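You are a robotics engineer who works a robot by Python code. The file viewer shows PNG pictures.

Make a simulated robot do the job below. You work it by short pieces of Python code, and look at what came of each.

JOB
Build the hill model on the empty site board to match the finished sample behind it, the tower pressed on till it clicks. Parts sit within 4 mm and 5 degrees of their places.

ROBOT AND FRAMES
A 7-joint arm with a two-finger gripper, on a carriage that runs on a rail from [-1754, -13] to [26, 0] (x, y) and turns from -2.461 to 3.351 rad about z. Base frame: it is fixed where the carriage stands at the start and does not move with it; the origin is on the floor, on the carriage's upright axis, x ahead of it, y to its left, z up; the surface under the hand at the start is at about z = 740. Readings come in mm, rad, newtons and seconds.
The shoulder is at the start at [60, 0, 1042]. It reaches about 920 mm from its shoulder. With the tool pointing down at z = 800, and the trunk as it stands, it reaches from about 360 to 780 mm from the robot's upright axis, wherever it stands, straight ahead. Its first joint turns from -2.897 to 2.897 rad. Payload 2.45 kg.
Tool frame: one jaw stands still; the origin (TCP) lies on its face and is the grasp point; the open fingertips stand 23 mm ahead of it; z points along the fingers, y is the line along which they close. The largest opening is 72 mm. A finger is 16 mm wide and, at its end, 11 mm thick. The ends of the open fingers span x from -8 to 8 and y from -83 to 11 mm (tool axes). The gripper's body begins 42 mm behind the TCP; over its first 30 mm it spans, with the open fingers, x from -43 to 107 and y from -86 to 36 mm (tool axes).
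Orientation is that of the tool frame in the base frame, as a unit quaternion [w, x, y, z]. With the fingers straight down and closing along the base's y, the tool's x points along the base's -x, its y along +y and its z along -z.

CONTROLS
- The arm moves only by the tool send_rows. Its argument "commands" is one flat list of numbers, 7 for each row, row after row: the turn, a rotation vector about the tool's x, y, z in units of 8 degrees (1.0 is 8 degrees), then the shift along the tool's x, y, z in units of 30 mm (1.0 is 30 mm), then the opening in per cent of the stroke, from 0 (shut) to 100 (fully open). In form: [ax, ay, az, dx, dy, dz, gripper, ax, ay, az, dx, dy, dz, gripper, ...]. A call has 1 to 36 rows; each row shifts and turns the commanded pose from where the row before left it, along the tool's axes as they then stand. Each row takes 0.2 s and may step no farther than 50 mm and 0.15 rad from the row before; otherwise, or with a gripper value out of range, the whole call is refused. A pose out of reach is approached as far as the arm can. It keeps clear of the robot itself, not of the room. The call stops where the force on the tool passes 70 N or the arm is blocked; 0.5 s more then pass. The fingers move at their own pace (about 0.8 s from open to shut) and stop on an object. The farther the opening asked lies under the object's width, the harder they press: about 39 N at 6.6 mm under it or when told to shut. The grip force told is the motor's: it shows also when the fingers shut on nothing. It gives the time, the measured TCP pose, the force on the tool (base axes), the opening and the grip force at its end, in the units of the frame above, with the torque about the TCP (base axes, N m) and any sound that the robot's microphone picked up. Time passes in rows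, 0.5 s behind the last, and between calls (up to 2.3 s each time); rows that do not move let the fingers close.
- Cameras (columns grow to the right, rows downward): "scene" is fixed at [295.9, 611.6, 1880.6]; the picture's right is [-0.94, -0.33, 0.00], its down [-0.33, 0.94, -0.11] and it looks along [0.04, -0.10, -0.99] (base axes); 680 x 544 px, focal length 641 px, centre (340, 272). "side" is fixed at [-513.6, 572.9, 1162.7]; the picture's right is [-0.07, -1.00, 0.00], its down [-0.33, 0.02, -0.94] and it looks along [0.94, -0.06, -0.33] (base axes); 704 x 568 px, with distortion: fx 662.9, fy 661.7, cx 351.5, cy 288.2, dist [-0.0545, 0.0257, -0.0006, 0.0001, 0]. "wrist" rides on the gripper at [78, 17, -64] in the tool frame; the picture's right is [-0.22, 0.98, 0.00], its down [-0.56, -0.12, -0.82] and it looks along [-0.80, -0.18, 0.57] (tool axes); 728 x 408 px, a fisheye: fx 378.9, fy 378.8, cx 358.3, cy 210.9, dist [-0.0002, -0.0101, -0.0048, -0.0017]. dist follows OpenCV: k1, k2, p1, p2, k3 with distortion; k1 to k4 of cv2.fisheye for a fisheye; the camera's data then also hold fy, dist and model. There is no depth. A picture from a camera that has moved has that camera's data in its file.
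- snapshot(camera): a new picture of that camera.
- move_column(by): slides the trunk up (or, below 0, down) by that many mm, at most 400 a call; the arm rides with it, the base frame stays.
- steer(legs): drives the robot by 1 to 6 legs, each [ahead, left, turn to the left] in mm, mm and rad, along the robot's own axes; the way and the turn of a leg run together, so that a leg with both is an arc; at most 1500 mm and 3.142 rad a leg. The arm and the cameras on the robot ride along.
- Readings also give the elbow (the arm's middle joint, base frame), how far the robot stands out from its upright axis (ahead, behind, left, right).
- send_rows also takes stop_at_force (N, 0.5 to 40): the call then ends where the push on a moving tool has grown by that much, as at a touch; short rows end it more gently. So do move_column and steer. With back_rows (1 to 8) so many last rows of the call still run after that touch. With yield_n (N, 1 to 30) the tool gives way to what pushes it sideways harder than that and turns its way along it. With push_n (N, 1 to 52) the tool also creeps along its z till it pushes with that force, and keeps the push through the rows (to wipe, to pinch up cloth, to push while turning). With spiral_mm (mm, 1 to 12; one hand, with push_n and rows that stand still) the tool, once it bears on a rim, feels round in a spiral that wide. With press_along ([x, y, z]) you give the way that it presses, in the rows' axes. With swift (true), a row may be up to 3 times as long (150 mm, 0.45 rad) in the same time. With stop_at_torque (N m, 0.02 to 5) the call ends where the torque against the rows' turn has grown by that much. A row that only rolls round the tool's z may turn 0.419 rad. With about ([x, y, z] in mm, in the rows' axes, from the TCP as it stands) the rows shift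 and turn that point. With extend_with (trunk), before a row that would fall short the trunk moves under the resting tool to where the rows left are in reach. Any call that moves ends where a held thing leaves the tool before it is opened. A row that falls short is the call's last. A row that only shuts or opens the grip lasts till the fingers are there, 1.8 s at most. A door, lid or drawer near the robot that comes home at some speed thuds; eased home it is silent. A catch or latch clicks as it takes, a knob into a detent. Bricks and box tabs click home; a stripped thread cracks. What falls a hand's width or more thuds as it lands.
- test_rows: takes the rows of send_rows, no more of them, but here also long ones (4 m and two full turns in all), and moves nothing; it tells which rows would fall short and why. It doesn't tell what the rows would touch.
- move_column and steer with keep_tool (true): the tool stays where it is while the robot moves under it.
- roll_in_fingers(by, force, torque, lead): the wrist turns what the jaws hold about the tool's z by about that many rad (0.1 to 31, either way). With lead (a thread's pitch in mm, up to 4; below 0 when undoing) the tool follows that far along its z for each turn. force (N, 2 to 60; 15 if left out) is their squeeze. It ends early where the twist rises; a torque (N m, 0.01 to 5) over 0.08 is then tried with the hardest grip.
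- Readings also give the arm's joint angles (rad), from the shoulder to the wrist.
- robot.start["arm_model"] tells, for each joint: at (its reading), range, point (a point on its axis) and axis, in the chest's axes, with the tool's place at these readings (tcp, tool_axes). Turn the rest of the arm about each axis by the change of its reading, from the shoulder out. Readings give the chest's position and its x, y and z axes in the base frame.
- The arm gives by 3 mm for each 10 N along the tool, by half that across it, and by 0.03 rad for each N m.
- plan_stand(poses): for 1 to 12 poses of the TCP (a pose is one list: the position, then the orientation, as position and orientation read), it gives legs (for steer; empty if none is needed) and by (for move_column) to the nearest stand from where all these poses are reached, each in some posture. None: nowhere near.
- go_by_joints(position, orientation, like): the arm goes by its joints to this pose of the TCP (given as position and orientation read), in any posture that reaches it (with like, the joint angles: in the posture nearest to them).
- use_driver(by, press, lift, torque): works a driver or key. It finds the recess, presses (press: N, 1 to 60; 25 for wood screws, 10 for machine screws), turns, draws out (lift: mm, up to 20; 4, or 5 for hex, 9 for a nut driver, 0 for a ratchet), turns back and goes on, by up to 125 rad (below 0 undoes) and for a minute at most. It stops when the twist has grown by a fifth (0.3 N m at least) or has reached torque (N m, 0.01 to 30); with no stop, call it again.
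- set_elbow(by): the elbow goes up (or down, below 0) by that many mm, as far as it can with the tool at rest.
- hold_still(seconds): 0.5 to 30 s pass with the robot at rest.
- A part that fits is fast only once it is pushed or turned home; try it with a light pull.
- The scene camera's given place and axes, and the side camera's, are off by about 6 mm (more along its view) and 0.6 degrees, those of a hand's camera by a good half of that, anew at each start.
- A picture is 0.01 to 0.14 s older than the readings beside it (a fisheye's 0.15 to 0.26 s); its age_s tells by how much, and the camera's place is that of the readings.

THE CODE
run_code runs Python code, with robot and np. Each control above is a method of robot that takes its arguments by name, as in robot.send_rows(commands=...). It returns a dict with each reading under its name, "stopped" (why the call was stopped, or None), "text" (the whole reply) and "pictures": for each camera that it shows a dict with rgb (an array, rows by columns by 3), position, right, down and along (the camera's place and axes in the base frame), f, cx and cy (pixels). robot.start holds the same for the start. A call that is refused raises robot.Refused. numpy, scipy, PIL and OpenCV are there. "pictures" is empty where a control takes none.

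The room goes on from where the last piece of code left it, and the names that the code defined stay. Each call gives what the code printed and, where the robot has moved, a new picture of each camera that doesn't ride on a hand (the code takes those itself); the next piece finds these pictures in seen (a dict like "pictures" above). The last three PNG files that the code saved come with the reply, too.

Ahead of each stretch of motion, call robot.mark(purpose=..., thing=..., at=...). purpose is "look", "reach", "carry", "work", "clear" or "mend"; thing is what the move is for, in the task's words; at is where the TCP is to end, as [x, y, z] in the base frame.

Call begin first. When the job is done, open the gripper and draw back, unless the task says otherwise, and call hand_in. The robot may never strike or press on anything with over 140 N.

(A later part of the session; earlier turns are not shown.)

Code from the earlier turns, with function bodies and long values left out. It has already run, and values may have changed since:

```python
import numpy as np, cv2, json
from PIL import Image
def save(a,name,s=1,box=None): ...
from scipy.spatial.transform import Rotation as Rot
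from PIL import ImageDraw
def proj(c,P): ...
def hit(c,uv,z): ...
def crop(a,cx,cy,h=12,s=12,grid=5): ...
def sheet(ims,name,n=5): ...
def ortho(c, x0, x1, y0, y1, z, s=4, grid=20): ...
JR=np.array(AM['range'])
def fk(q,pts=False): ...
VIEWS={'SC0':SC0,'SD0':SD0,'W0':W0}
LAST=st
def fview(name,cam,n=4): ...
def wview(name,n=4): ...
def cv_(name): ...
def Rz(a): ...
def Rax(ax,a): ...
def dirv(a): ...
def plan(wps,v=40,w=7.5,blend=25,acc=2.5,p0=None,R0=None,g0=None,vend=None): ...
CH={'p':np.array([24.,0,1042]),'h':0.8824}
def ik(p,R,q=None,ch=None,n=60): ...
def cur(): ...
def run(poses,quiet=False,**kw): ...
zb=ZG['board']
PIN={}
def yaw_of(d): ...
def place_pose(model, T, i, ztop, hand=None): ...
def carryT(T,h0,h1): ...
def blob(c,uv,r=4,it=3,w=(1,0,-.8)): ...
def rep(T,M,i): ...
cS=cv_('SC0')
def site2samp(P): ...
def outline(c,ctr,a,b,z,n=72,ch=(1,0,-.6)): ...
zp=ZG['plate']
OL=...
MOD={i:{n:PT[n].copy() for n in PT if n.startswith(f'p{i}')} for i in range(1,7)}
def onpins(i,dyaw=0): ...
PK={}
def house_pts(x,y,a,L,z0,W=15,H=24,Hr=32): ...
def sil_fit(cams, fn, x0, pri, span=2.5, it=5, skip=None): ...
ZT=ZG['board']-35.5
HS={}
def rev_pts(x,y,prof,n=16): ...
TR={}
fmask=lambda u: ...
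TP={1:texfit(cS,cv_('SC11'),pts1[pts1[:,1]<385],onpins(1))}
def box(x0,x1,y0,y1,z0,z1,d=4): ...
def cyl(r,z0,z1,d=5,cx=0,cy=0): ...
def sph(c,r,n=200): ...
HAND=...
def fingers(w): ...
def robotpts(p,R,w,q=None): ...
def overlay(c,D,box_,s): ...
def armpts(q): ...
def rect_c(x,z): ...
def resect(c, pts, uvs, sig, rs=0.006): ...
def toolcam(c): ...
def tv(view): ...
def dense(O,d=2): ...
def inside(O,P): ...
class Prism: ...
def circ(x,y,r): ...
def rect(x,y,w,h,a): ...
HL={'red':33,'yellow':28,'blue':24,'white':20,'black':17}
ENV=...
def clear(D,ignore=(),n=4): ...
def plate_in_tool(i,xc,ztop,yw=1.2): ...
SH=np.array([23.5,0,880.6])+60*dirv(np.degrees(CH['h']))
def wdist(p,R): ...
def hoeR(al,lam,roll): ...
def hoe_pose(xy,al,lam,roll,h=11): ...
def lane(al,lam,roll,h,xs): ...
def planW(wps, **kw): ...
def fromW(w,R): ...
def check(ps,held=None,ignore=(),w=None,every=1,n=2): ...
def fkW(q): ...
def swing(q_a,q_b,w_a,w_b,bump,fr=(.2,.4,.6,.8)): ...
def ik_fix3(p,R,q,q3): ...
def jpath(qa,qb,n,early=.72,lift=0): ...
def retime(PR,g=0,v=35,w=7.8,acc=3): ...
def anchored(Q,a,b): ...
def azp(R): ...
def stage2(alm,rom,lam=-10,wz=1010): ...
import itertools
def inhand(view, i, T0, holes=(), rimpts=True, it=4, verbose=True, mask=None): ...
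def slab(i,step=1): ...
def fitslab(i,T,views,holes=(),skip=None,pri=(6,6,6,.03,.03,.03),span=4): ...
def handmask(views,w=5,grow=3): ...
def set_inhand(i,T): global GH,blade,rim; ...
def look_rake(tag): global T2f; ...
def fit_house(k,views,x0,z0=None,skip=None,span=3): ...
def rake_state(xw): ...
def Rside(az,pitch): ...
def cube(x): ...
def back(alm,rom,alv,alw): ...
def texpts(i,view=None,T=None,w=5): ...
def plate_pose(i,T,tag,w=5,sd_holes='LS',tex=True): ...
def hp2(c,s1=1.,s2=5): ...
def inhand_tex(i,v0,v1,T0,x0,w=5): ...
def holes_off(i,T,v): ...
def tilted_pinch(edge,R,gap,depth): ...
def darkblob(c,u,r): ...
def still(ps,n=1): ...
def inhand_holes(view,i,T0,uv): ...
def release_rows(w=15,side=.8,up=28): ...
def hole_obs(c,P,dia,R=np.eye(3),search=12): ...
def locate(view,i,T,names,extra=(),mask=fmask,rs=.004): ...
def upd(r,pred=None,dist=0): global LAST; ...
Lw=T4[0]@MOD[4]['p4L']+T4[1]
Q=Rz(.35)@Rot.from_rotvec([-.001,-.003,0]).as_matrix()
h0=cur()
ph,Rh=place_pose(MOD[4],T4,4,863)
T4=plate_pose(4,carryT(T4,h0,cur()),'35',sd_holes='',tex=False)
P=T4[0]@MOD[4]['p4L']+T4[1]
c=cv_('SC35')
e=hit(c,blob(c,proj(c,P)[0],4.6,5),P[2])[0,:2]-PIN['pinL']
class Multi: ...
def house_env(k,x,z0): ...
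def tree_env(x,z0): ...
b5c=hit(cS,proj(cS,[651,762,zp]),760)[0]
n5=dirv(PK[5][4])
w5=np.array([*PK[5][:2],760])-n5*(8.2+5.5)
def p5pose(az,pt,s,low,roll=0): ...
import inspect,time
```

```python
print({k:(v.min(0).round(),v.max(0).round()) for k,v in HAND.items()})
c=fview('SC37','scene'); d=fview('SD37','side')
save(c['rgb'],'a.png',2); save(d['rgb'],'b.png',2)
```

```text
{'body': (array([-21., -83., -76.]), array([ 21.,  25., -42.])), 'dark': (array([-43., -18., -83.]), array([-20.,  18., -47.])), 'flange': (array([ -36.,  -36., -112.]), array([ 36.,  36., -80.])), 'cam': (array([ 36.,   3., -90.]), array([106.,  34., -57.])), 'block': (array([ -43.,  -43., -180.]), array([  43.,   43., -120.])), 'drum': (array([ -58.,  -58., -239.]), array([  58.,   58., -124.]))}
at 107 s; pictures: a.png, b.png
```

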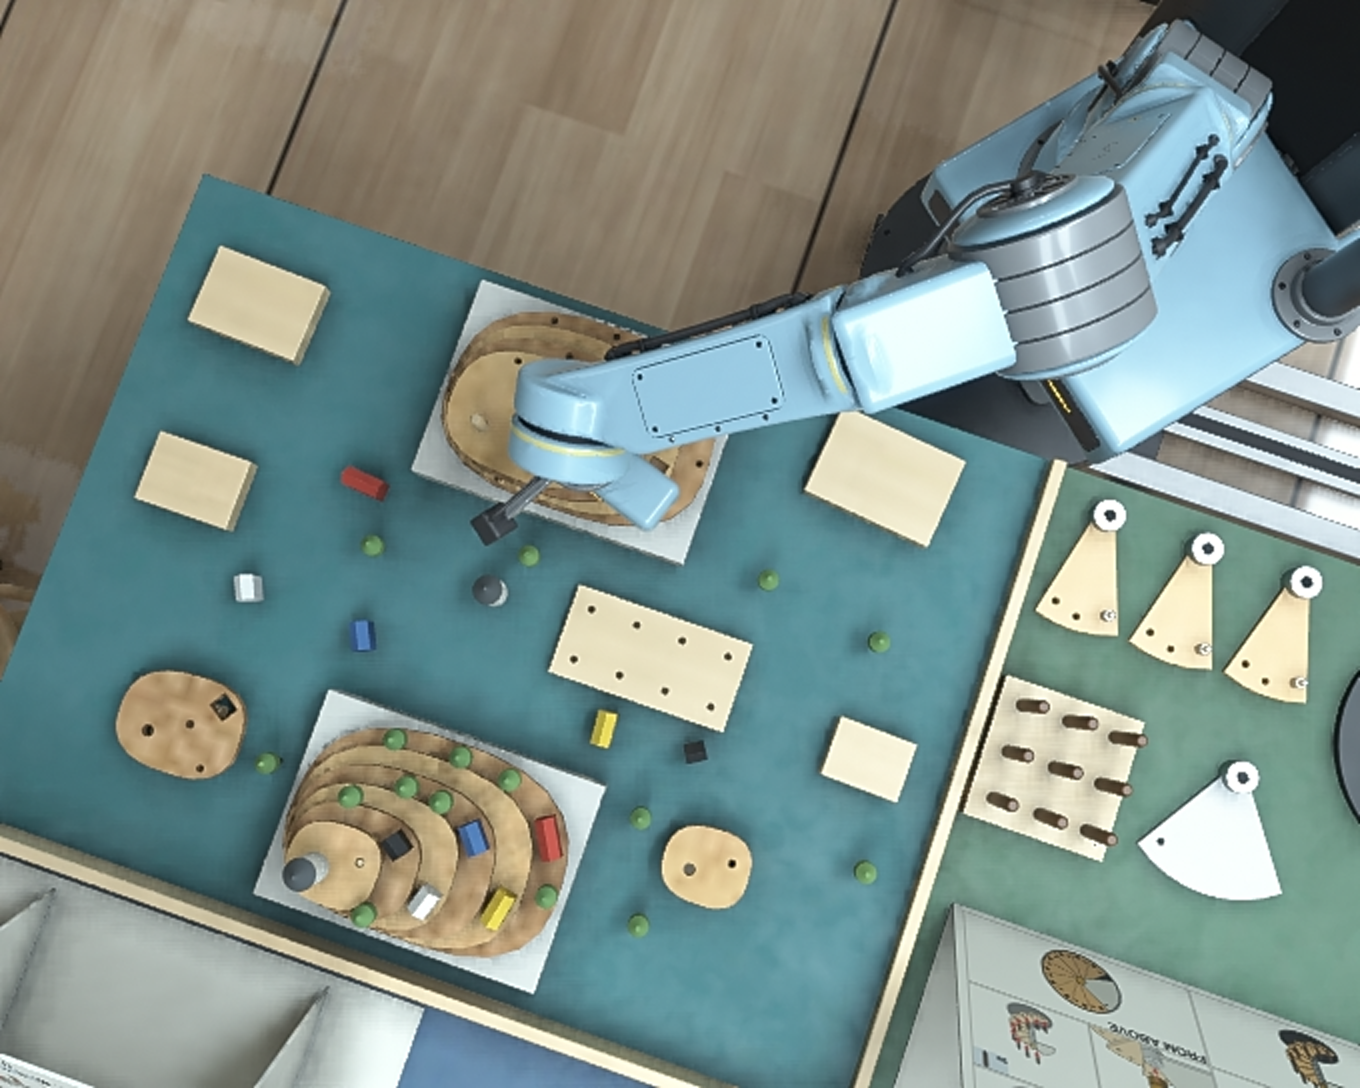

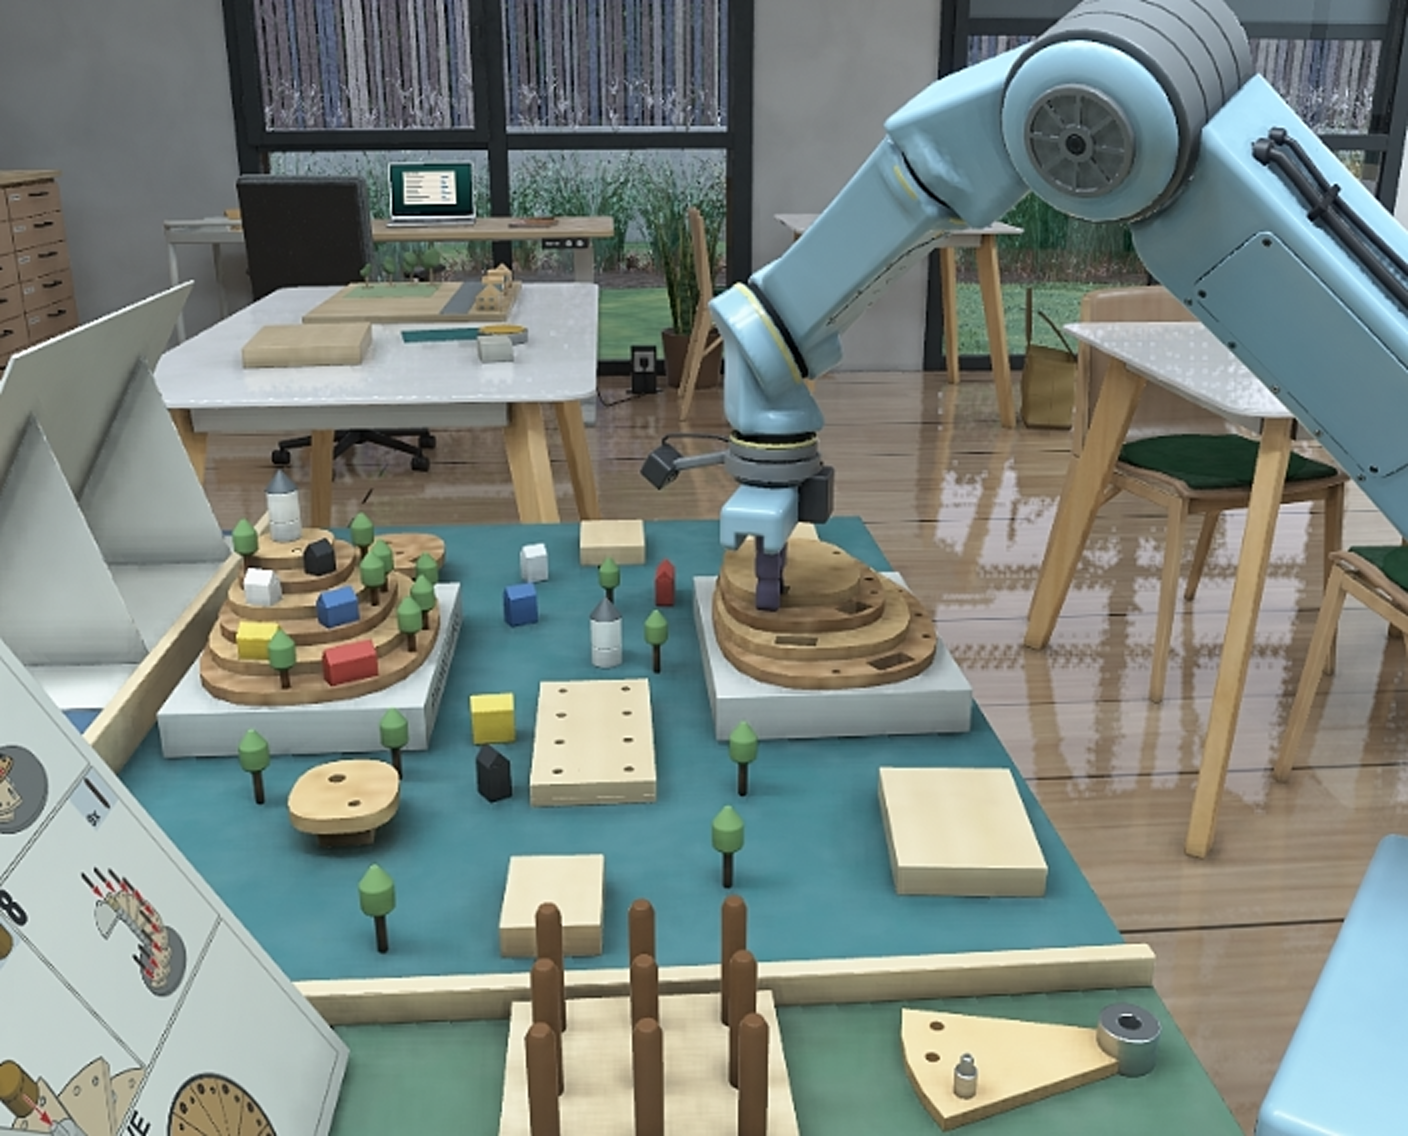

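```python
p,R=cur(); q=np.array(LAST['joint angles']); D=robotpts(p,R,5,q)
Image.fromarray(overlay(cv_('SD37'),D,np.array([300,0,704,330]),3.4)).save('a.png')
Image.fromarray(overlay(cv_('SC37'),D,np.array([210,60,620,300]),3.4)).save('b.png')
o=ortho(cv_('SC37'),520,780,600,860,770,s=4); im=Image.fromarray(o); d=ImageDraw.Draw(im)
d.line([((x-520)*4,(860-y)*4) for x,y in OL[5][:,:2]],fill=(255,0,0)); d.line([((x-520)*4,(860-y)*4) for x,y in rect_c(PK[5],0)[:,:2]],fill=(255,0,0)); im.save('c.png')
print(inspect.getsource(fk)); print(robot.start['arm_model']); print(CH,SH)
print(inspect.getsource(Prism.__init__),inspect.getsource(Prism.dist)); print(ENV['b5'].__dict__, MOD[5], w5)
r5=np.hypot(OL[5][:,0]-23.5,OL[5][:,1]); print(np.c_[OL[5][:,:2],r5][r5<985].round(1))
```

```text
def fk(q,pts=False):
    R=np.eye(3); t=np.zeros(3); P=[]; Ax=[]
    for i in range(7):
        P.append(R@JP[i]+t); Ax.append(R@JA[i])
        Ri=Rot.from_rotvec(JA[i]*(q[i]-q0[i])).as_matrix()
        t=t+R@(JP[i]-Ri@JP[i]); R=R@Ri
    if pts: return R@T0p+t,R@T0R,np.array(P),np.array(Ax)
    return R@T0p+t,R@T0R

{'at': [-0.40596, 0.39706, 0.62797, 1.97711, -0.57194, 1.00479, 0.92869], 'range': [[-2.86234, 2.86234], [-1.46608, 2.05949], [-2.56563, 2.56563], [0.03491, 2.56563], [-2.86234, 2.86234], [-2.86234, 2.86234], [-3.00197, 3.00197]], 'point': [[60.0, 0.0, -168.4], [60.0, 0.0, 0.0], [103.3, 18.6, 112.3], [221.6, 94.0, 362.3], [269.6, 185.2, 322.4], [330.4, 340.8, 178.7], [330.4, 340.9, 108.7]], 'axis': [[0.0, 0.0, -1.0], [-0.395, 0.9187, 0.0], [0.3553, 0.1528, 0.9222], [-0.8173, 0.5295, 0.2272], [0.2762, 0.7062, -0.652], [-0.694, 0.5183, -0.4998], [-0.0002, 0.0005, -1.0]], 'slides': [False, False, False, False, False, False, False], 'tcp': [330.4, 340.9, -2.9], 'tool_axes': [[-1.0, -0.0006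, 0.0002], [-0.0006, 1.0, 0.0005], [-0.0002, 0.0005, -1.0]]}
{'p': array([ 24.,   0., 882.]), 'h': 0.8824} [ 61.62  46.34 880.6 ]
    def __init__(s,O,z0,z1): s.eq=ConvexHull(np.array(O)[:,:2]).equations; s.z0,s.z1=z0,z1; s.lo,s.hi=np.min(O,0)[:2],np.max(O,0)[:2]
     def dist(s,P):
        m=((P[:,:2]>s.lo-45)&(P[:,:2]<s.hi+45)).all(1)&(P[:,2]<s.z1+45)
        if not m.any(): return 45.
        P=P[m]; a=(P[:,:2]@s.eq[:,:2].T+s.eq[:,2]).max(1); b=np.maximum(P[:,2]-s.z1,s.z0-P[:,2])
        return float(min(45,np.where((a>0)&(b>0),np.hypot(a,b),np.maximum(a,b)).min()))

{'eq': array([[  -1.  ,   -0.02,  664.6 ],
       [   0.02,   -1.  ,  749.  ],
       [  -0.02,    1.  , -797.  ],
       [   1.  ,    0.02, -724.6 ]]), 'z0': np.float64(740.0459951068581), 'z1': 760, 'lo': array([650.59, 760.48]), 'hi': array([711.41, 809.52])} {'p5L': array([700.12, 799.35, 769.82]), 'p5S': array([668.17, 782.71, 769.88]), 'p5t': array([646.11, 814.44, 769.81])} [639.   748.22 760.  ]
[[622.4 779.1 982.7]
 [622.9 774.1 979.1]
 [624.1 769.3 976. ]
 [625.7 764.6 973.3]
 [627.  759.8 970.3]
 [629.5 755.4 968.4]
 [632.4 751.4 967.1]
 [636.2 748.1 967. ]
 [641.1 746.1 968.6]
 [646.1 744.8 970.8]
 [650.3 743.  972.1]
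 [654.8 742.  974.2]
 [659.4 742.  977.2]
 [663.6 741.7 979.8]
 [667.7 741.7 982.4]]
at 107 s; pictures: a.png, b.png, c.png
```

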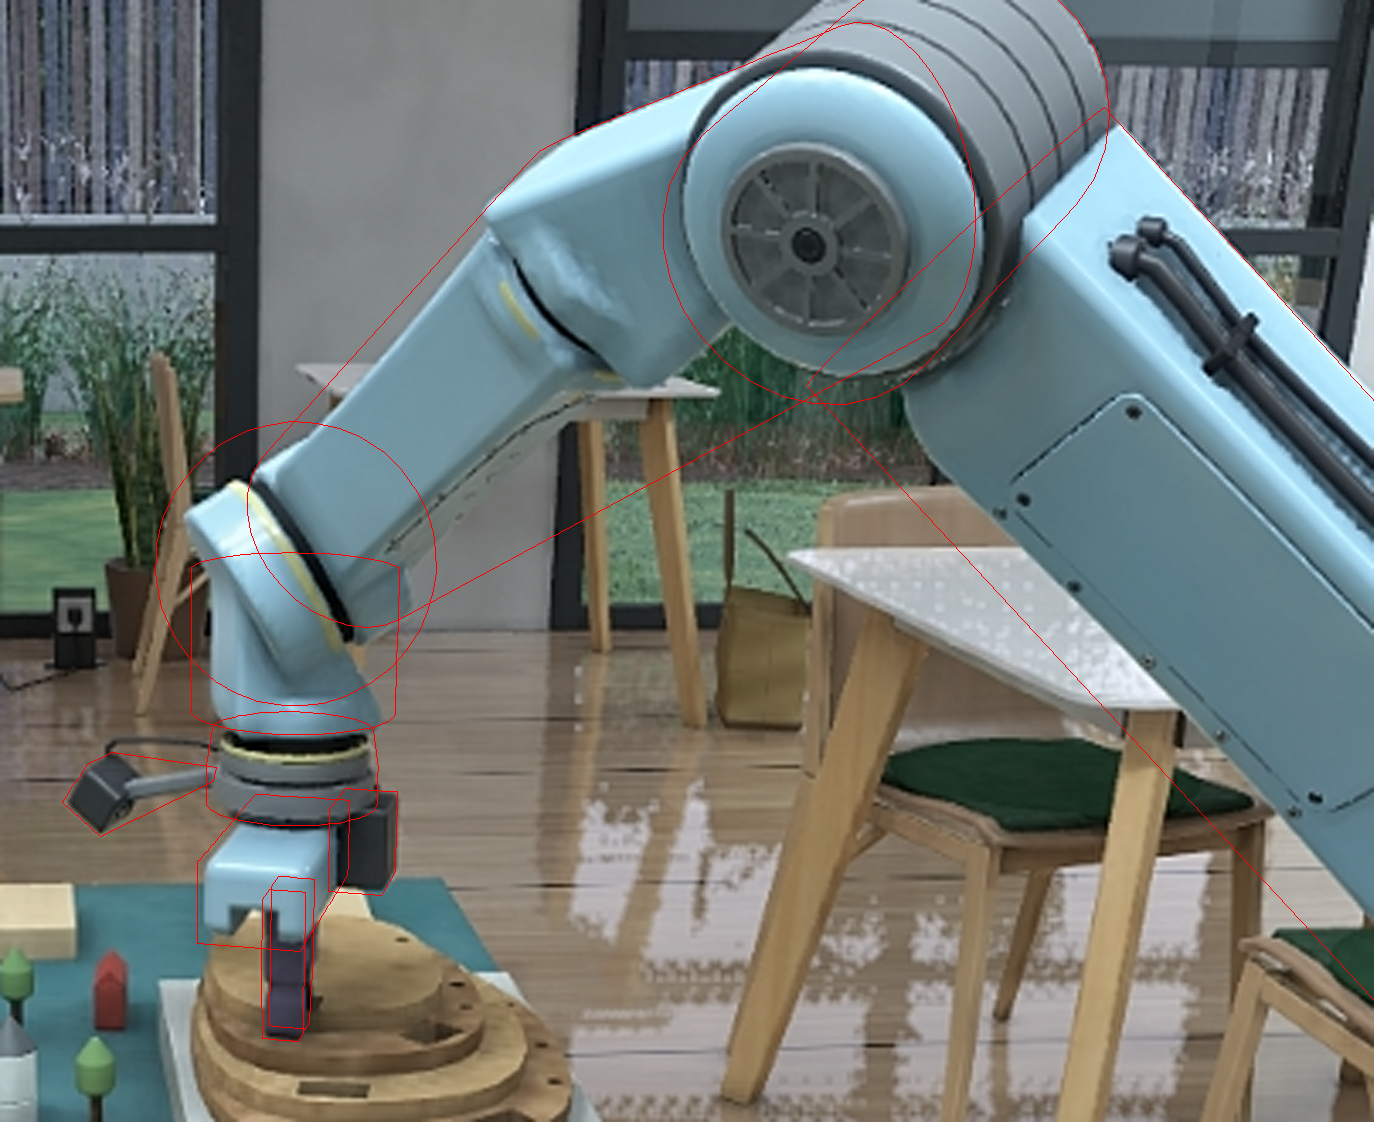

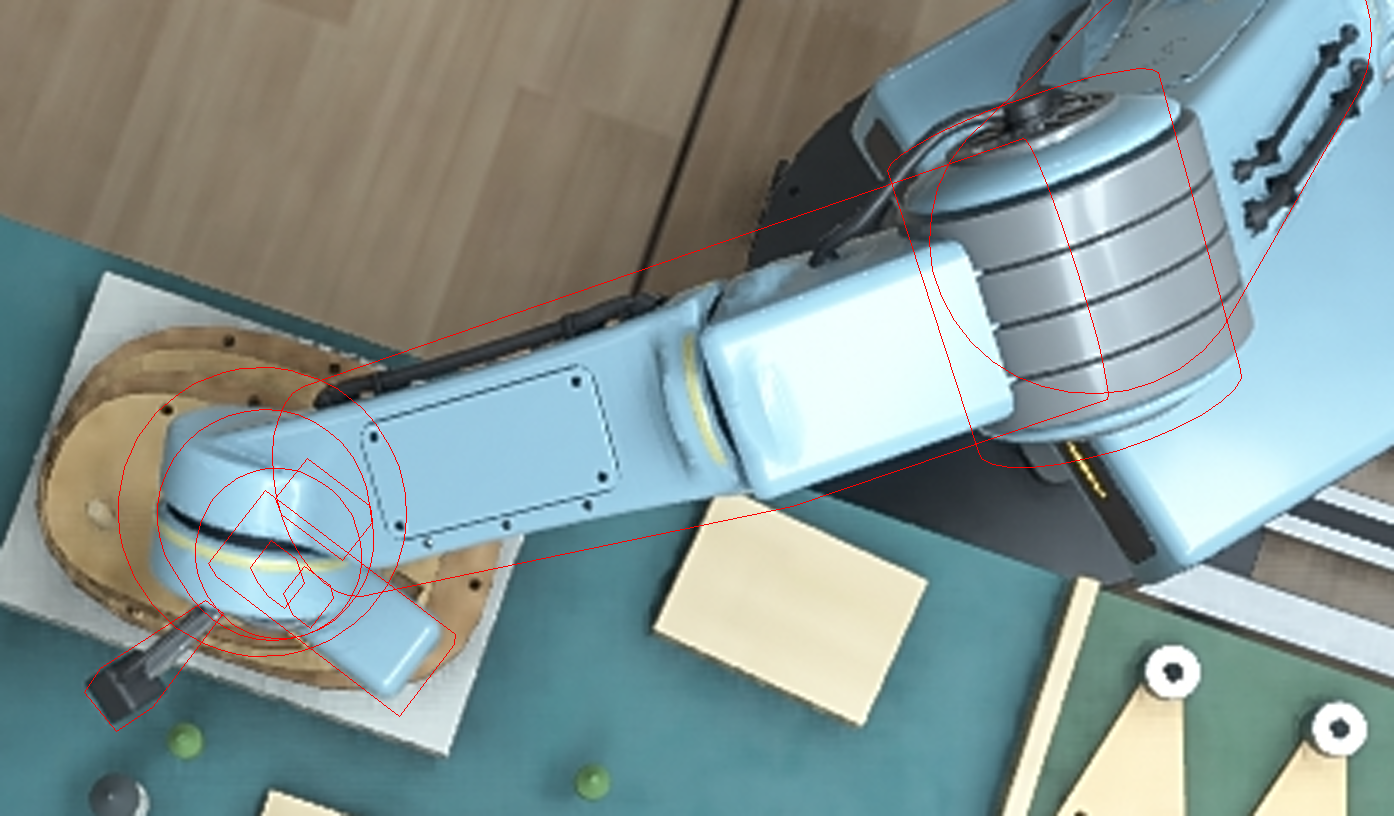

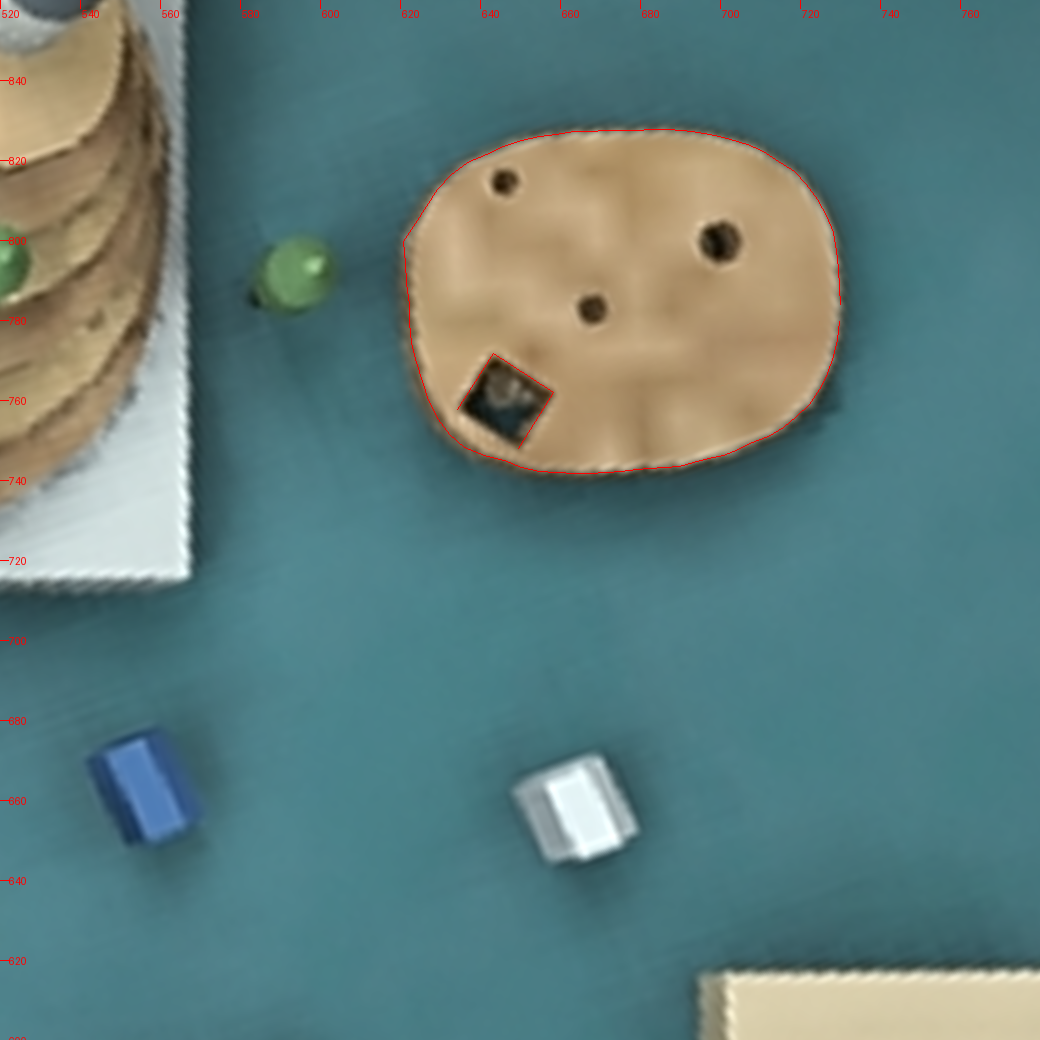

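```python
import itertools
def hillpt(i,n):
    T=TP[i] if i in TP else onpins(i); return T[0]@MOD[i][f'p{i}{n}']+T[1]
def hillpk(i):
    T=TP[i] if i in TP else onpins(i); c=T[0]@[*PK[i][:2],zp]+T[1]; return c,PK[i][4]+yaw_of(T[0][:,0])
print(TP.keys(),{i:list(MOD[i]) for i in MOD})
HN={1:'red',2:'yellow',3:'blue',4:'white',5:'black'}
FIN={HN[i]+'F':house_env(HN[i],[*hillpk(i)[0][:2],hillpk(i)[1]+90],zb+10*(i-1)) for i in range(1,6)}
for i in range(1,6):
    print(i,hillpk(i),{n[2:]:hillpt(i,n[2:]).round(1) for n in MOD[i] if n[2]=='t'})
    for n in MOD[i]:
        if n[2]=='t': FIN[n]=tree_env(hillpt(i,n[2:]),zb+10*(i-1))
ALL={**ENV,**FIN}
near=['table','site','sample','pinL','pinS','tower','s1','s2','s3','s4','sp1t1','b2','b3','b4','b5','red','blue','white','tG','tF','h3','h4','blueF','whiteF','redF','p1t1','p1t2','tH']
qg=np.array([0.03,1.3,0,.35,0,.4,1.5])
def evalpose(p,R,w,zsh=882,names=near,q0_=qg):
    ch={'p':np.array([24,0,zsh]),'h':CH['h']}; q,e=ik(p,R,q0_,ch,n=80); old=dict(CH); CH.update(ch); D=robotpts(p,R,w,q); CH.update(old)
    return q,e,{n:min((round(ALL[n].dist(P),1),k) for k,P in D.items()) for n in names}
def smax(B,R,low,zsh,dm=732):
    sh=np.array([*SH[:2],zsh-1.4]); f=lambda s:np.linalg.norm(B+R[:,2]*(s-23-181.6)+R[:,1]*(low-1.1)-sh)-dm
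    from scipy.optimize import brentq
    return brentq(f,-80,80)
t0=time.time()
for B in ([636,748.2,760],[646,744.8,760]):
  for az in (55,60,65):
    for pt in (16,20,24):
        R=Rside(az,pt); zsh=882; s=smax(np.array(B),R,1,zsh); p=np.array(B)+R[:,2]*(s-23)+R[:,1]*(-.1); q,e,C=evalpose(p,R,22,zsh)
        print(B[0],az,pt,'s %.1f'%s,'e %.4f'%e,q.round(2)[[2,3,4,5]],{k:v for k,v in C.items() if v[0]<7})
print(time.time()-t0)
```

```text
dict_keys([1, 2, 3, 4]) {1: ['p1L', 'p1S', 'p1t1', 'p1t2', 'p1t3', 'p1t4'], 2: ['p2L', 'p2S'], 3: ['p3L', 'p3S', 'p3t1', 'p3t2'], 4: ['p4L', 'p4S', 'p4t'], 5: ['p5L', 'p5S', 'p5t'], 6: ['p6L', 'p6S']}
1 (array([348.39, 385.15, 785.53]), np.float64(30.74395088284946)) {'t1': array([493.8, 350.2, 785.6]), 't2': array([437.6, 345.6, 785.5]), 't3': array([393.5, 349.1, 785.5]), 't4': array([332.5, 426.6, 785.4])}
2 (array([367.1 , 450.83, 795.5 ]), np.float64(-10.730361820645186)) {}
3 (array([404.62, 402.8 , 805.55]), np.float64(39.86809427781499)) {'t1': array([437.4, 381.9, 805.6]), 't2': array([467.3, 379.8, 805.5])}
4 (array([422.73, 461.17, 815.56]), np.float64(-17.637218484035778)) {'t': array([504.6, 400.3, 815.5])}
5 (array([457.85, 425.5 , 825.53]), np.float64(54.57319888266242)) {'t': array([460.1, 480.2, 825.5])}
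636 55 16 s 18.5 e 0.0001 [ 0.46  0.37  1.23 -0.  ] {'table': (4.4, 'fix'), 'sample': (-3.3, 'dark'), 'pinS': (2.1, 'fore'), 'tower': (-0.8, 'drum'), 'b5': (1.1, 'fix'), 'blue': (-6.9, 'flange'), 'white': (-0.3, 'cam'), 'tG': (-4.0, 'drum'), 'h3': (-3.1, 'fore'), 'h4': (-9.7, 'fore'), 'blueF': (-2.6, 'fore'), 'whiteF': (-4.3, 'fore')}
636 55 20 s 15.5 e 0.2781 [-0.27  0.44  1.57  0.18] {'table': (4.4, 'fix'), 'sample': (-3.3, 'dark'), 'tower': (4.2, 'drum'), 'b5': (3.7, 'fix'), 'blue': (-3.2, 'flange'), 'white': (1.1, 'cam'), 'tG': (-0.2, 'drum'), 'whiteF': (-1.1, 'fore')}
636 55 24 s 11.1 e 0.6094 [-0.7   0.45  1.57  0.34] {'table': (5.5, 'fix'), 'sample': (-3.3, 'dark'), 'b5': (6.4, 'fix'), 'blue': (-1.3, 'flange'), 'white': (5.8, 'cam'), 'tG': (5.5, 'drum'), 'whiteF': (4.3, 'fore')}
636 60 16 s 16.2 e 0.0016 [0.32 0.37 1.26 0.15] {'table': (5.0, 'fix'), 'sample': (0.8, 'dark'), 'pinL': (5.9, 'fore'), 'pinS': (-0.0, 'fore'), 'b5': (2.5, 'fix'), 'blue': (-4.8, 'flange'), 'white': (1.4, 'cam'), 'tG': (-5.8, 'block'), 'h3': (-3.5, 'fore'), 'h4': (-10.4, 'fore'), 'blueF': (-1.3, 'fore'), 'whiteF': (-5.7, 'fore')}
636 60 20 s 13.1 e 0.2218 [-0.31  0.41  1.57  0.31] {'table': (5.2, 'fix'), 'sample': (0.9, 'dark'), 'b5': (4.5, 'fix'), 'blue': (-2.1, 'flange'), 'white': (3.1, 'cam'), 'tG': (-3.3, 'drum'), 'h4': (3.1, 'fore'), 'whiteF': (-1.8, 'fore')}
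636 60 24 s 8.6 e 0.4496 [-0.61  0.42  1.57  0.42] {'table': (6.5, 'fix'), 'sample': (0.9, 'dark'), 'blue': (0.6, 'flange'), 'white': (5.4, 'cam'), 'tG': (1.8, 'drum'), 'whiteF': (0.7, 'fore')}
636 65 16 s 11.9 e 0.0024 [0.33 0.37 1.16 0.27] {'table': (6.2, 'fix'), 'sample': (4.9, 'dark'), 'pinL': (-2.1, 'fore'), 'pinS': (-2.9, 'fore'), 'b5': (5.2, 'fix'), 'blue': (-2.3, 'flange'), 'white': (4.9, 'cam'), 'tG': (-4.6, 'block'), 'h3': (-5.0, 'fore'), 'h4': (-12.0, 'fore'), 'blueF': (-1.1, 'fore'), 'whiteF': (-3.5, 'fore')}
636 65 20 s 8.7 e 0.1499 [-0.32  0.39  1.55  0.43] {'table': (6.7, 'fix'), 'sample': (4.9, 'dark'), 'blue': (-0.3, 'flange'), 'white': (6.4, 'cam'), 'tG': (-5.5, 'drum'), 'h4': (-0.2, 'fore'), 'whiteF': (-2.2, 'fore')}
636 65 24 s 4.2 e 0.3249 [-0.57  0.41  1.57  0.52] {'blue': (3.5, 'flange'), 'tG': (-0.1, 'drum'), 'whiteF': (1.7, 'fore')}
646 55 16 s 14.5 e 0.0001 [0.41 0.37 1.27 0.03] {'table': (5.5, 'fix'), 'sample': (4.0, 'dark'), 'pinS': (-2.1, 'fore'), 'tower': (6.1, 'drum'), 'b5': (1.9, 'fix'), 'blue': (-4.1, 'flange'), 'tG': (-4.4, 'block'), 'h3': (-3.8, 'fore'), 'h4': (-10.0, 'fore'), 'blueF': (-2.1, 'fore'), 'whiteF': (-4.9, 'fore')}
646 55 20 s 11.4 e 0.2824 [-0.29  0.43  1.57  0.2 ] {'table': (5.8, 'fix'), 'sample': (4.0, 'dark'), 'b5': (4.3, 'fix'), 'blue': (-1.4, 'flange'), 'tG': (-3.1, 'drum'), 'h4': (6.1, 'fore'), 'whiteF': (-1.1, 'fore')}
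646 55 24 s 6.8 e 0.5916 [-0.7   0.44  1.57  0.35] {'sample': (4.0, 'dark'), 'blue': (2.4, 'flange'), 'tG': (1.3, 'drum'), 'whiteF': (1.1, 'fore')}
646 60 16 s 11.8 e 0.0024 [0.3  0.37 1.27 0.17] {'table': (6.2, 'fix'), 'pinL': (-2.0, 'fore'), 'pinS': (-0.8, 'fore'), 'b5': (3.7, 'fix'), 'blue': (-1.4, 'flange'), 'tG': (-6.7, 'block'), 'h3': (-3.7, 'fore'), 'h4': (-11.3, 'fore'), 'blueF': (-1.5, 'fore'), 'whiteF': (-4.7, 'fore')}
646 60 20 s 8.7 e 0.2173 [-0.32  0.41  1.57  0.32] {'table': (6.7, 'fix'), 'b5': (6.5, 'fix'), 'blue': (1.3, 'flange'), 'tG': (-5.4, 'drum'), 'h4': (2.4, 'fore'), 'whiteF': (-1.6, 'fore')}
646 60 24 s 4.1 e 0.4360 [-0.61  0.42  1.57  0.43] {'blue': (4.9, 'flange'), 'tG': (-0.0, 'drum'), 'whiteF': (0.5, 'fore')}
646 65 16 s 7.2 e 0.0027 [0.33 0.37 1.15 0.29] {'pinL': (-3.8, 'fore'), 'pinS': (-1.2, 'fore'), 'b3': (3.7, 'cam'), 'red': (1.7, 'drum'), 'blue': (2.1, 'flange'), 'tG': (-7.3, 'block'), 'h3': (-5.6, 'fore'), 'h4': (-13.1, 'fore'), 'blueF': (-0.2, 'fore'), 'whiteF': (0.4, 'fore')}
646 65 20 s 4.0 e 0.1440 [-0.32  0.39  1.55  0.44] {'pinL': (1.2, 'fore'), 'pinS': (3.1, 'fore'), 'blue': (4.8, 'flange'), 'tG': (-5.4, 'block'), 'h3': (6.9, 'fore'), 'h4': (-0.9, 'fore'), 'whiteF': (-0.6, 'fore')}
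646 65 24 s -0.7 e 0.3135 [-0.58  0.41  1.57  0.53] {'tG': (-0.0, 'drum'), 'whiteF': (2.1, 'fore')}
0.9418201446533203
at 107 s; pictures: none, as the robot has not moved
```

```python
def ik3(p,R,zsh=882,q3=0,g=None):
    ch={'p':np.array([24,0,zsh]),'h':CH['h']}; Rc=Rz(np.degrees(ch['h'])); pc=Rc.T@(p-ch['p']); Rr=Rc.T@R; best=None
    for q in ([np.array(g)] if g is not None else [np.array([0,1.3,q3,.4,a,.3,b]) for a,b in((0,1.5),(-1,2.5),(1,.5),(0,-1.5),(0,0),(0,3))]):
        q=q.astype(float).copy(); q[2]=q3; idx=[0,1,3,4,5,6]
        for _ in range(60):
            t,Rt,P,Ax=fk(q,True); e=np.concatenate([(pc-t)/300,Rot.from_matrix(Rr@Rt.T).as_rotvec()])
            if np.linalg.norm(e)<1e-4: break
            J=np.vstack([np.cross(Ax,t-P).T/300,Ax.T])[:,idx]; dq=J.T@np.linalg.solve(J@J.T+2e-4*np.eye(6),e); q[idx]+=dq*min(1,.3/np.abs(dq).max()); q=np.clip(q,JR[:,0],JR[:,1])
        sc=np.linalg.norm(e)+(q[5]<0)*.01
        if best is None or sc<best[1]: best=(q,sc)
        if sc<5e-4: break
    return best
def evalpose(p,R,w,zsh=882,names=near,q3=0):
    q,e=ik3(p,R,zsh,q3); old=dict(CH); CH.update(p=np.array([24,0,zsh])); D=robotpts(p,R,w,q); CH.update(old)
    return q,e,{n:min((round(ALL[n].dist(P),1),k) for k,P in D.items()) for n in names}
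for B in ([636,748.2,760],[641,746.1,760],[646,744.8,760]):
  for az in (55,58,61):
    for pt,zsh in ((21,882),(23,882),(25,882),(21,912)):
        R=Rside(az,pt); s=smax(np.array(B),R,1,zsh); p=np.array(B)+R[:,2]*(s-23)+R[:,1]*(-.1); q,e,C=evalpose(p,R,22,zsh)
        print(B[0],az,pt,zsh,'s %.1f'%s,'e %.4f'%e,q.round(2)[[3,4,5,6]],{k:v for k,v in C.items() if v[0]<9 and k not in('tG',)})
```

```text
636 55 21 882 s 14.5 e 0.0000 [ 0.37  0.74  0.14 -2.41] {'table': (4.6, 'fix'), 'sample': (-3.2, 'dark'), 'tower': (7.6, 'drum'), 'b5': (4.4, 'fix'), 'blue': (-2.7, 'flange'), 'white': (1.5, 'cam'), 'h4': (5.8, 'fore'), 'whiteF': (-2.9, 'fore')}
636 55 23 882 s 12.3 e 0.0000 [ 0.37  0.53  0.18 -2.22] {'table': (5.1, 'fix'), 'sample': (-3.4, 'dark'), 'b5': (5.7, 'fix'), 'blue': (-1.5, 'flange'), 'white': (4.3, 'cam'), 'whiteF': (-0.7, 'fore')}
636 55 25 882 s 9.8 e 0.0000 [ 0.37  0.39  0.23 -2.1 ] {'table': (6.0, 'fix'), 'sample': (-2.8, 'dark'), 'b5': (7.2, 'fix'), 'blue': (-0.1, 'flange'), 'white': (7.3, 'cam'), 'whiteF': (2.8, 'fore')}
636 55 21 912 s 11.6 e 0.0001 [ 0.37  1.01  0.12 -2.67] {'table': (5.6, 'fix'), 'sample': (-3.3, 'dark'), 'tower': (6.6, 'drum'), 'b5': (6.0, 'fix'), 'blue': (-3.3, 'flange'), 'white': (4.0, 'cam'), 'whiteF': (0.4, 'fore')}
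636 58 21 882 s 13.3 e 0.0000 [ 0.37  0.96  0.2  -2.69] {'table': (5.0, 'fix'), 'sample': (-0.8, 'dark'), 'b5': (4.8, 'fix'), 'blue': (-1.7, 'flange'), 'white': (2.6, 'cam'), 'h4': (4.0, 'fore'), 'whiteF': (-3.1, 'fore')}
636 58 23 882 s 11.1 e 0.0000 [ 0.37  0.76  0.23 -2.5 ] {'table': (5.6, 'fix'), 'sample': (-0.8, 'dark'), 'b5': (6.7, 'fix'), 'blue': (-0.9, 'flange'), 'white': (3.8, 'cam'), 'whiteF': (-1.2, 'fore')}
636 58 25 882 s 8.5 e 0.0000 [ 0.37  0.61  0.27 -2.36] {'table': (6.5, 'fix'), 'sample': (-0.9, 'dark'), 'b5': (8.1, 'fix'), 'blue': (0.6, 'flange'), 'white': (5.0, 'cam'), 'whiteF': (2.1, 'fore')}
636 58 21 912 s 10.4 e 0.0000 [ 0.37  1.18  0.18 -2.89] {'table': (6.0, 'fix'), 'sample': (-0.9, 'dark'), 'b5': (7.0, 'fix'), 'blue': (-3.0, 'flange'), 'white': (4.2, 'cam'), 'h4': (8.3, 'fore'), 'whiteF': (0.5, 'fore')}
636 61 21 882 s 11.4 e 0.0001 [ 0.37  1.07  0.27 -2.85] {'table': (5.7, 'fix'), 'sample': (1.7, 'dark'), 'b5': (5.8, 'fix'), 'blue': (-1.0, 'flange'), 'white': (4.1, 'cam'), 'h4': (2.7, 'fore'), 'whiteF': (-2.5, 'fore')}
636 61 23 882 s 9.2 e 0.0001 [ 0.37  0.9   0.29 -2.69] {'table': (6.3, 'fix'), 'sample': (1.8, 'dark'), 'b5': (7.7, 'fix'), 'blue': (-0.1, 'flange'), 'white': (5.2, 'cam'), 'h4': (8.6, 'fore'), 'whiteF': (-0.2, 'fore')}
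636 61 25 882 s 6.5 e 0.0000 [ 0.37  0.75  0.32 -2.56] {'table': (7.3, 'fix'), 'sample': (1.7, 'dark'), 'blue': (2.3, 'flange'), 'white': (6.4, 'cam'), 'whiteF': (3.8, 'fore')}
636 61 21 912 s 8.5 e 0.0058 [ 0.37  1.24  0.25 -3.  ] {'table': (6.7, 'fix'), 'sample': (1.7, 'dark'), 'b5': (8.1, 'fix'), 'blue': (-1.9, 'flange'), 'white': (5.8, 'cam'), 'h4': (6.9, 'fore'), 'whiteF': (0.2, 'fore')}
641 55 21 882 s 12.8 e 0.0000 [ 0.37  0.77  0.15 -2.45] {'table': (5.2, 'fix'), 'sample': (0.6, 'dark'), 'b5': (4.5, 'fix'), 'blue': (-1.4, 'flange'), 'white': (5.7, 'cam'), 'h4': (4.9, 'fore'), 'whiteF': (-1.6, 'fore')}
641 55 23 882 s 10.6 e 0.0000 [ 0.37  0.56  0.19 -2.25] {'table': (5.8, 'fix'), 'sample': (0.7, 'dark'), 'b5': (6.3, 'fix'), 'blue': (-0.3, 'flange'), 'white': (6.9, 'cam'), 'whiteF': (0.7, 'fore')}
641 55 25 882 s 8.0 e 0.0000 [ 0.37  0.41  0.23 -2.13] {'table': (6.7, 'fix'), 'sample': (0.6, 'dark'), 'b5': (8.0, 'fix'), 'blue': (1.2, 'flange'), 'white': (8.2, 'cam'), 'whiteF': (3.0, 'fore')}
641 55 21 912 s 9.9 e 0.0001 [ 0.37  1.03  0.12 -2.7 ] {'table': (6.2, 'fix'), 'sample': (0.6, 'dark'), 'b5': (6.7, 'fix'), 'blue': (-2.1, 'flange'), 'white': (7.0, 'cam'), 'whiteF': (-0.5, 'fore')}
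641 58 21 882 s 11.5 e 0.0000 [ 0.37  0.98  0.21 -2.71] {'table': (5.7, 'fix'), 'sample': (3.0, 'dark'), 'b5': (5.2, 'fix'), 'blue': (-1.0, 'flange'), 'white': (7.2, 'cam'), 'h4': (3.6, 'fore'), 'whiteF': (-1.6, 'fore')}
641 58 23 882 s 9.2 e 0.0000 [ 0.37  0.78  0.24 -2.52] {'table': (6.3, 'fix'), 'sample': (3.1, 'dark'), 'b5': (7.0, 'fix'), 'blue': (1.0, 'flange'), 'white': (8.2, 'cam'), 'whiteF': (0.8, 'fore')}
641 58 25 882 s 6.6 e 0.0000 [ 0.37  0.62  0.27 -2.39] {'table': (7.3, 'fix'), 'sample': (3.1, 'dark'), 'blue': (2.6, 'flange'), 'whiteF': (4.5, 'fore')}
641 58 21 912 s 8.6 e 0.0000 [ 0.37  1.19  0.19 -2.91] {'table': (6.7, 'fix'), 'sample': (3.0, 'dark'), 'b5': (7.4, 'fix'), 'blue': (-0.9, 'flange'), 'white': (8.5, 'cam'), 'h4': (7.8, 'fore'), 'whiteF': (0.2, 'fore')}
641 61 21 882 s 9.5 e 0.0001 [ 0.37  1.08  0.27 -2.86] {'table': (6.4, 'fix'), 'sample': (5.6, 'dark'), 'pinL': (8.2, 'fore'), 'pinS': (6.6, 'fore'), 'b5': (6.5, 'fix'), 'blue': (0.6, 'flange'), 'h4': (2.9, 'fore'), 'whiteF': (-1.0, 'fore')}
641 61 23 882 s 7.2 e 0.0001 [ 0.37  0.91  0.3  -2.71] {'table': (7.1, 'fix'), 'sample': (5.6, 'dark'), 'b5': (8.4, 'fix'), 'blue': (2.1, 'flange'), 'h4': (8.0, 'fore'), 'whiteF': (1.5, 'fore')}
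641 61 25 882 s 4.6 e 0.0000 [ 0.37  0.76  0.32 -2.58] {'table': (8.1, 'fix'), 'sample': (5.7, 'dark'), 'blue': (4.9, 'flange'), 'whiteF': (6.2, 'fore')}
641 61 21 912 s 6.6 e 0.0121 [ 0.37  1.24  0.26 -3.  ] {'table': (7.4, 'fix'), 'sample': (5.6, 'dark'), 'pinL': (8.2, 'fore'), 'b5': (8.8, 'fix'), 'blue': (-0.2, 'flange'), 'h4': (6.0, 'fore'), 'whiteF': (2.7, 'fore')}
646 55 21 882 s 10.4 e 0.0000 [ 0.37  0.79  0.16 -2.47] {'table': (6.1, 'fix'), 'sample': (4.0, 'dark'), 'b5': (4.8, 'fix'), 'blue': (-1.0, 'flange'), 'h4': (4.8, 'fore'), 'whiteF': (-3.3, 'fore')}
646 55 23 882 s 8.1 e 0.0000 [ 0.37  0.58  0.19 -2.28] {'table': (6.7, 'fix'), 'sample': (3.9, 'dark'), 'b5': (6.1, 'fix'), 'blue': (1.7, 'flange'), 'whiteF': (-1.1, 'fore')}
646 55 25 882 s 5.5 e 0.0000 [ 0.37  0.44  0.24 -2.16] {'table': (7.8, 'fix'), 'sample': (4.0, 'dark'), 'b5': (8.0, 'fix'), 'blue': (3.4, 'flange'), 'whiteF': (3.2, 'fore')}
646 55 21 912 s 7.6 e 0.0001 [ 0.37  1.06  0.13 -2.73] {'table': (7.1, 'fix'), 'sample': (4.0, 'dark'), 'b5': (6.4, 'fix'), 'blue': (-1.1, 'flange'), 'h4': (8.9, 'fore'), 'whiteF': (1.1, 'fore')}
646 58 21 882 s 9.0 e 0.0000 [ 0.37  0.99  0.22 -2.72] {'table': (6.6, 'fix'), 'sample': (6.6, 'dark'), 'b5': (6.1, 'fix'), 'blue': (1.0, 'flange'), 'h4': (3.2, 'fore'), 'whiteF': (-2.1, 'fore')}
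646 58 23 882 s 6.7 e 0.0000 [ 0.37  0.79  0.24 -2.54] {'table': (7.3, 'fix'), 'sample': (6.7, 'dark'), 'b5': (7.3, 'fix'), 'blue': (3.1, 'flange'), 'whiteF': (0.5, 'fore')}
646 58 25 882 s 4.0 e 0.0000 [ 0.37  0.64  0.28 -2.41] {'table': (8.4, 'fix'), 'sample': (6.8, 'dark'), 'blue': (4.7, 'flange'), 'whiteF': (4.4, 'fore')}
646 58 21 912 s 6.2 e 0.0001 [ 0.37  1.19  0.2  -2.92] {'table': (7.6, 'fix'), 'sample': (6.6, 'dark'), 'b5': (7.6, 'fix'), 'blue': (0.2, 'flange'), 'h4': (7.4, 'fore'), 'whiteF': (0.8, 'fore')}
646 61 21 882 s 6.9 e 0.0000 [ 0.37  1.08  0.28 -2.87] {'table': (7.3, 'fix'), 'pinL': (4.6, 'fore'), 'pinS': (4.6, 'fore'), 'b5': (7.7, 'fix'), 'blue': (2.7, 'flange'), 'h4': (1.9, 'fore'), 'whiteF': (-1.2, 'fore')}
646 61 23 882 s 4.6 e 0.0001 [ 0.37  0.92  0.3  -2.72] {'table': (8.1, 'fix'), 'pinL': (6.6, 'fore'), 'pinS': (8.1, 'fore'), 'b5': (8.9, 'fix'), 'blue': (4.3, 'flange'), 'h4': (8.1, 'fore'), 'whiteF': (2.8, 'fore')}
646 61 25 882 s 1.9 e 0.0000 [ 0.37  0.77  0.33 -2.59] {'pinL': (7.8, 'fore'), 'blue': (7.1, 'flange'), 'whiteF': (7.8, 'fore')}
646 61 21 912 s 4.1 e 0.0165 [ 0.37  1.23  0.27 -3.  ] {'table': (8.3, 'fix'), 'pinL': (4.8, 'fore'), 'pinS': (8.0, 'fore'), 'blue': (1.9, 'flange'), 'h4': (6.0, 'fore'), 'whiteF': (3.5, 'fore')}
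at 107 s; pictures: none, as the robot has not moved
```

```python
o=ortho(cv_('SC37'),0,820,290,920,757,s=1.7,grid=50); Image.fromarray(o).save('a.png')
for k in ['rack','b2','b3','b4','b5','b6','table','divider','back','site','sample']:
    e=ENV[k]; print(k,getattr(e,'lo',None),getattr(e,'hi',None),getattr(e,'z1',None))
print(TR,HS)
c=cv_('SD37'); ims=[crop(c['rgb'],*proj(c,[*TR[k][:2],766])[0],h=26,s=8) for k in 'CBA']; sheet(ims,'b.png',3)
```

```text
rack [237.65 558.3 ] [398.35 639.7 ] 756
b2 [703.51 382.39] [807.46 456.43] 760
b3 [705.8  554.68] [793.23 618.23] 760
b4 [ 76.4  591.62] [146.24 644.89] 760
b5 [650.59 760.48] [711.41 809.52] 760
b6 [195.58 732.35] [233.   764.85] 760
table [ 47.4  311.52] [852.6  918.48] 740.0459951068581
divider [ 23.39 312.47] [ 39.61 917.53] 759
back [ 49.95 914.51] [850.05 935.49] 770
site [316.82 331.96] [569.06 514.51] 775.5459951068581
sample [313.91 712.82] [565.92 895.06] 775.5459951068581
{'A': array([243.33, 500.87,   8.77,  27.24,  42.01,  51.96]), 'B': array([136.48, 519.34,   8.88,  27.48,  41.27,  51.84]), 'C': array([ 85.24, 706.68,   8.7 ,  26.93,  42.1 ,  52.41]), 'D': array([250.9 , 811.74,   8.36,  26.65,  42.8 ,  50.6 ]), 'E': array([278.72, 727.81,   8.61,  27.  ,  40.8 ,  51.79]), 'F': array([445.46, 550.26,   8.56,  27.12,  39.69,  52.01]), 'G': array([576.12, 587.3 ,   8.38,  26.51,  41.57,  51.64]), 'H': array([593.09, 791.21,   7.47,  25.01,  35.5 ,  51.81])} {'red': array([606.43, 537.51,  -4.79,  33.57,  15.67,  25.76,  34.74]), 'blue': array([559.91, 663.85, 115.79,  24.  ,  15.  ,  25.  ,  35.  ]), 'white': array([669.75, 658.11, -63.34,  20.  ,  15.  ,  25.  ,  35.  ]), 'yellow': array([334.58, 668.57,  94.32,  28.87,  15.08,  24.98,  34.84]), 'black': array([253.15, 661.33,  33.15,  17.64,  15.4 ,  25.06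,  35.09])}
at 107 s; pictures: a.png, b.png
```

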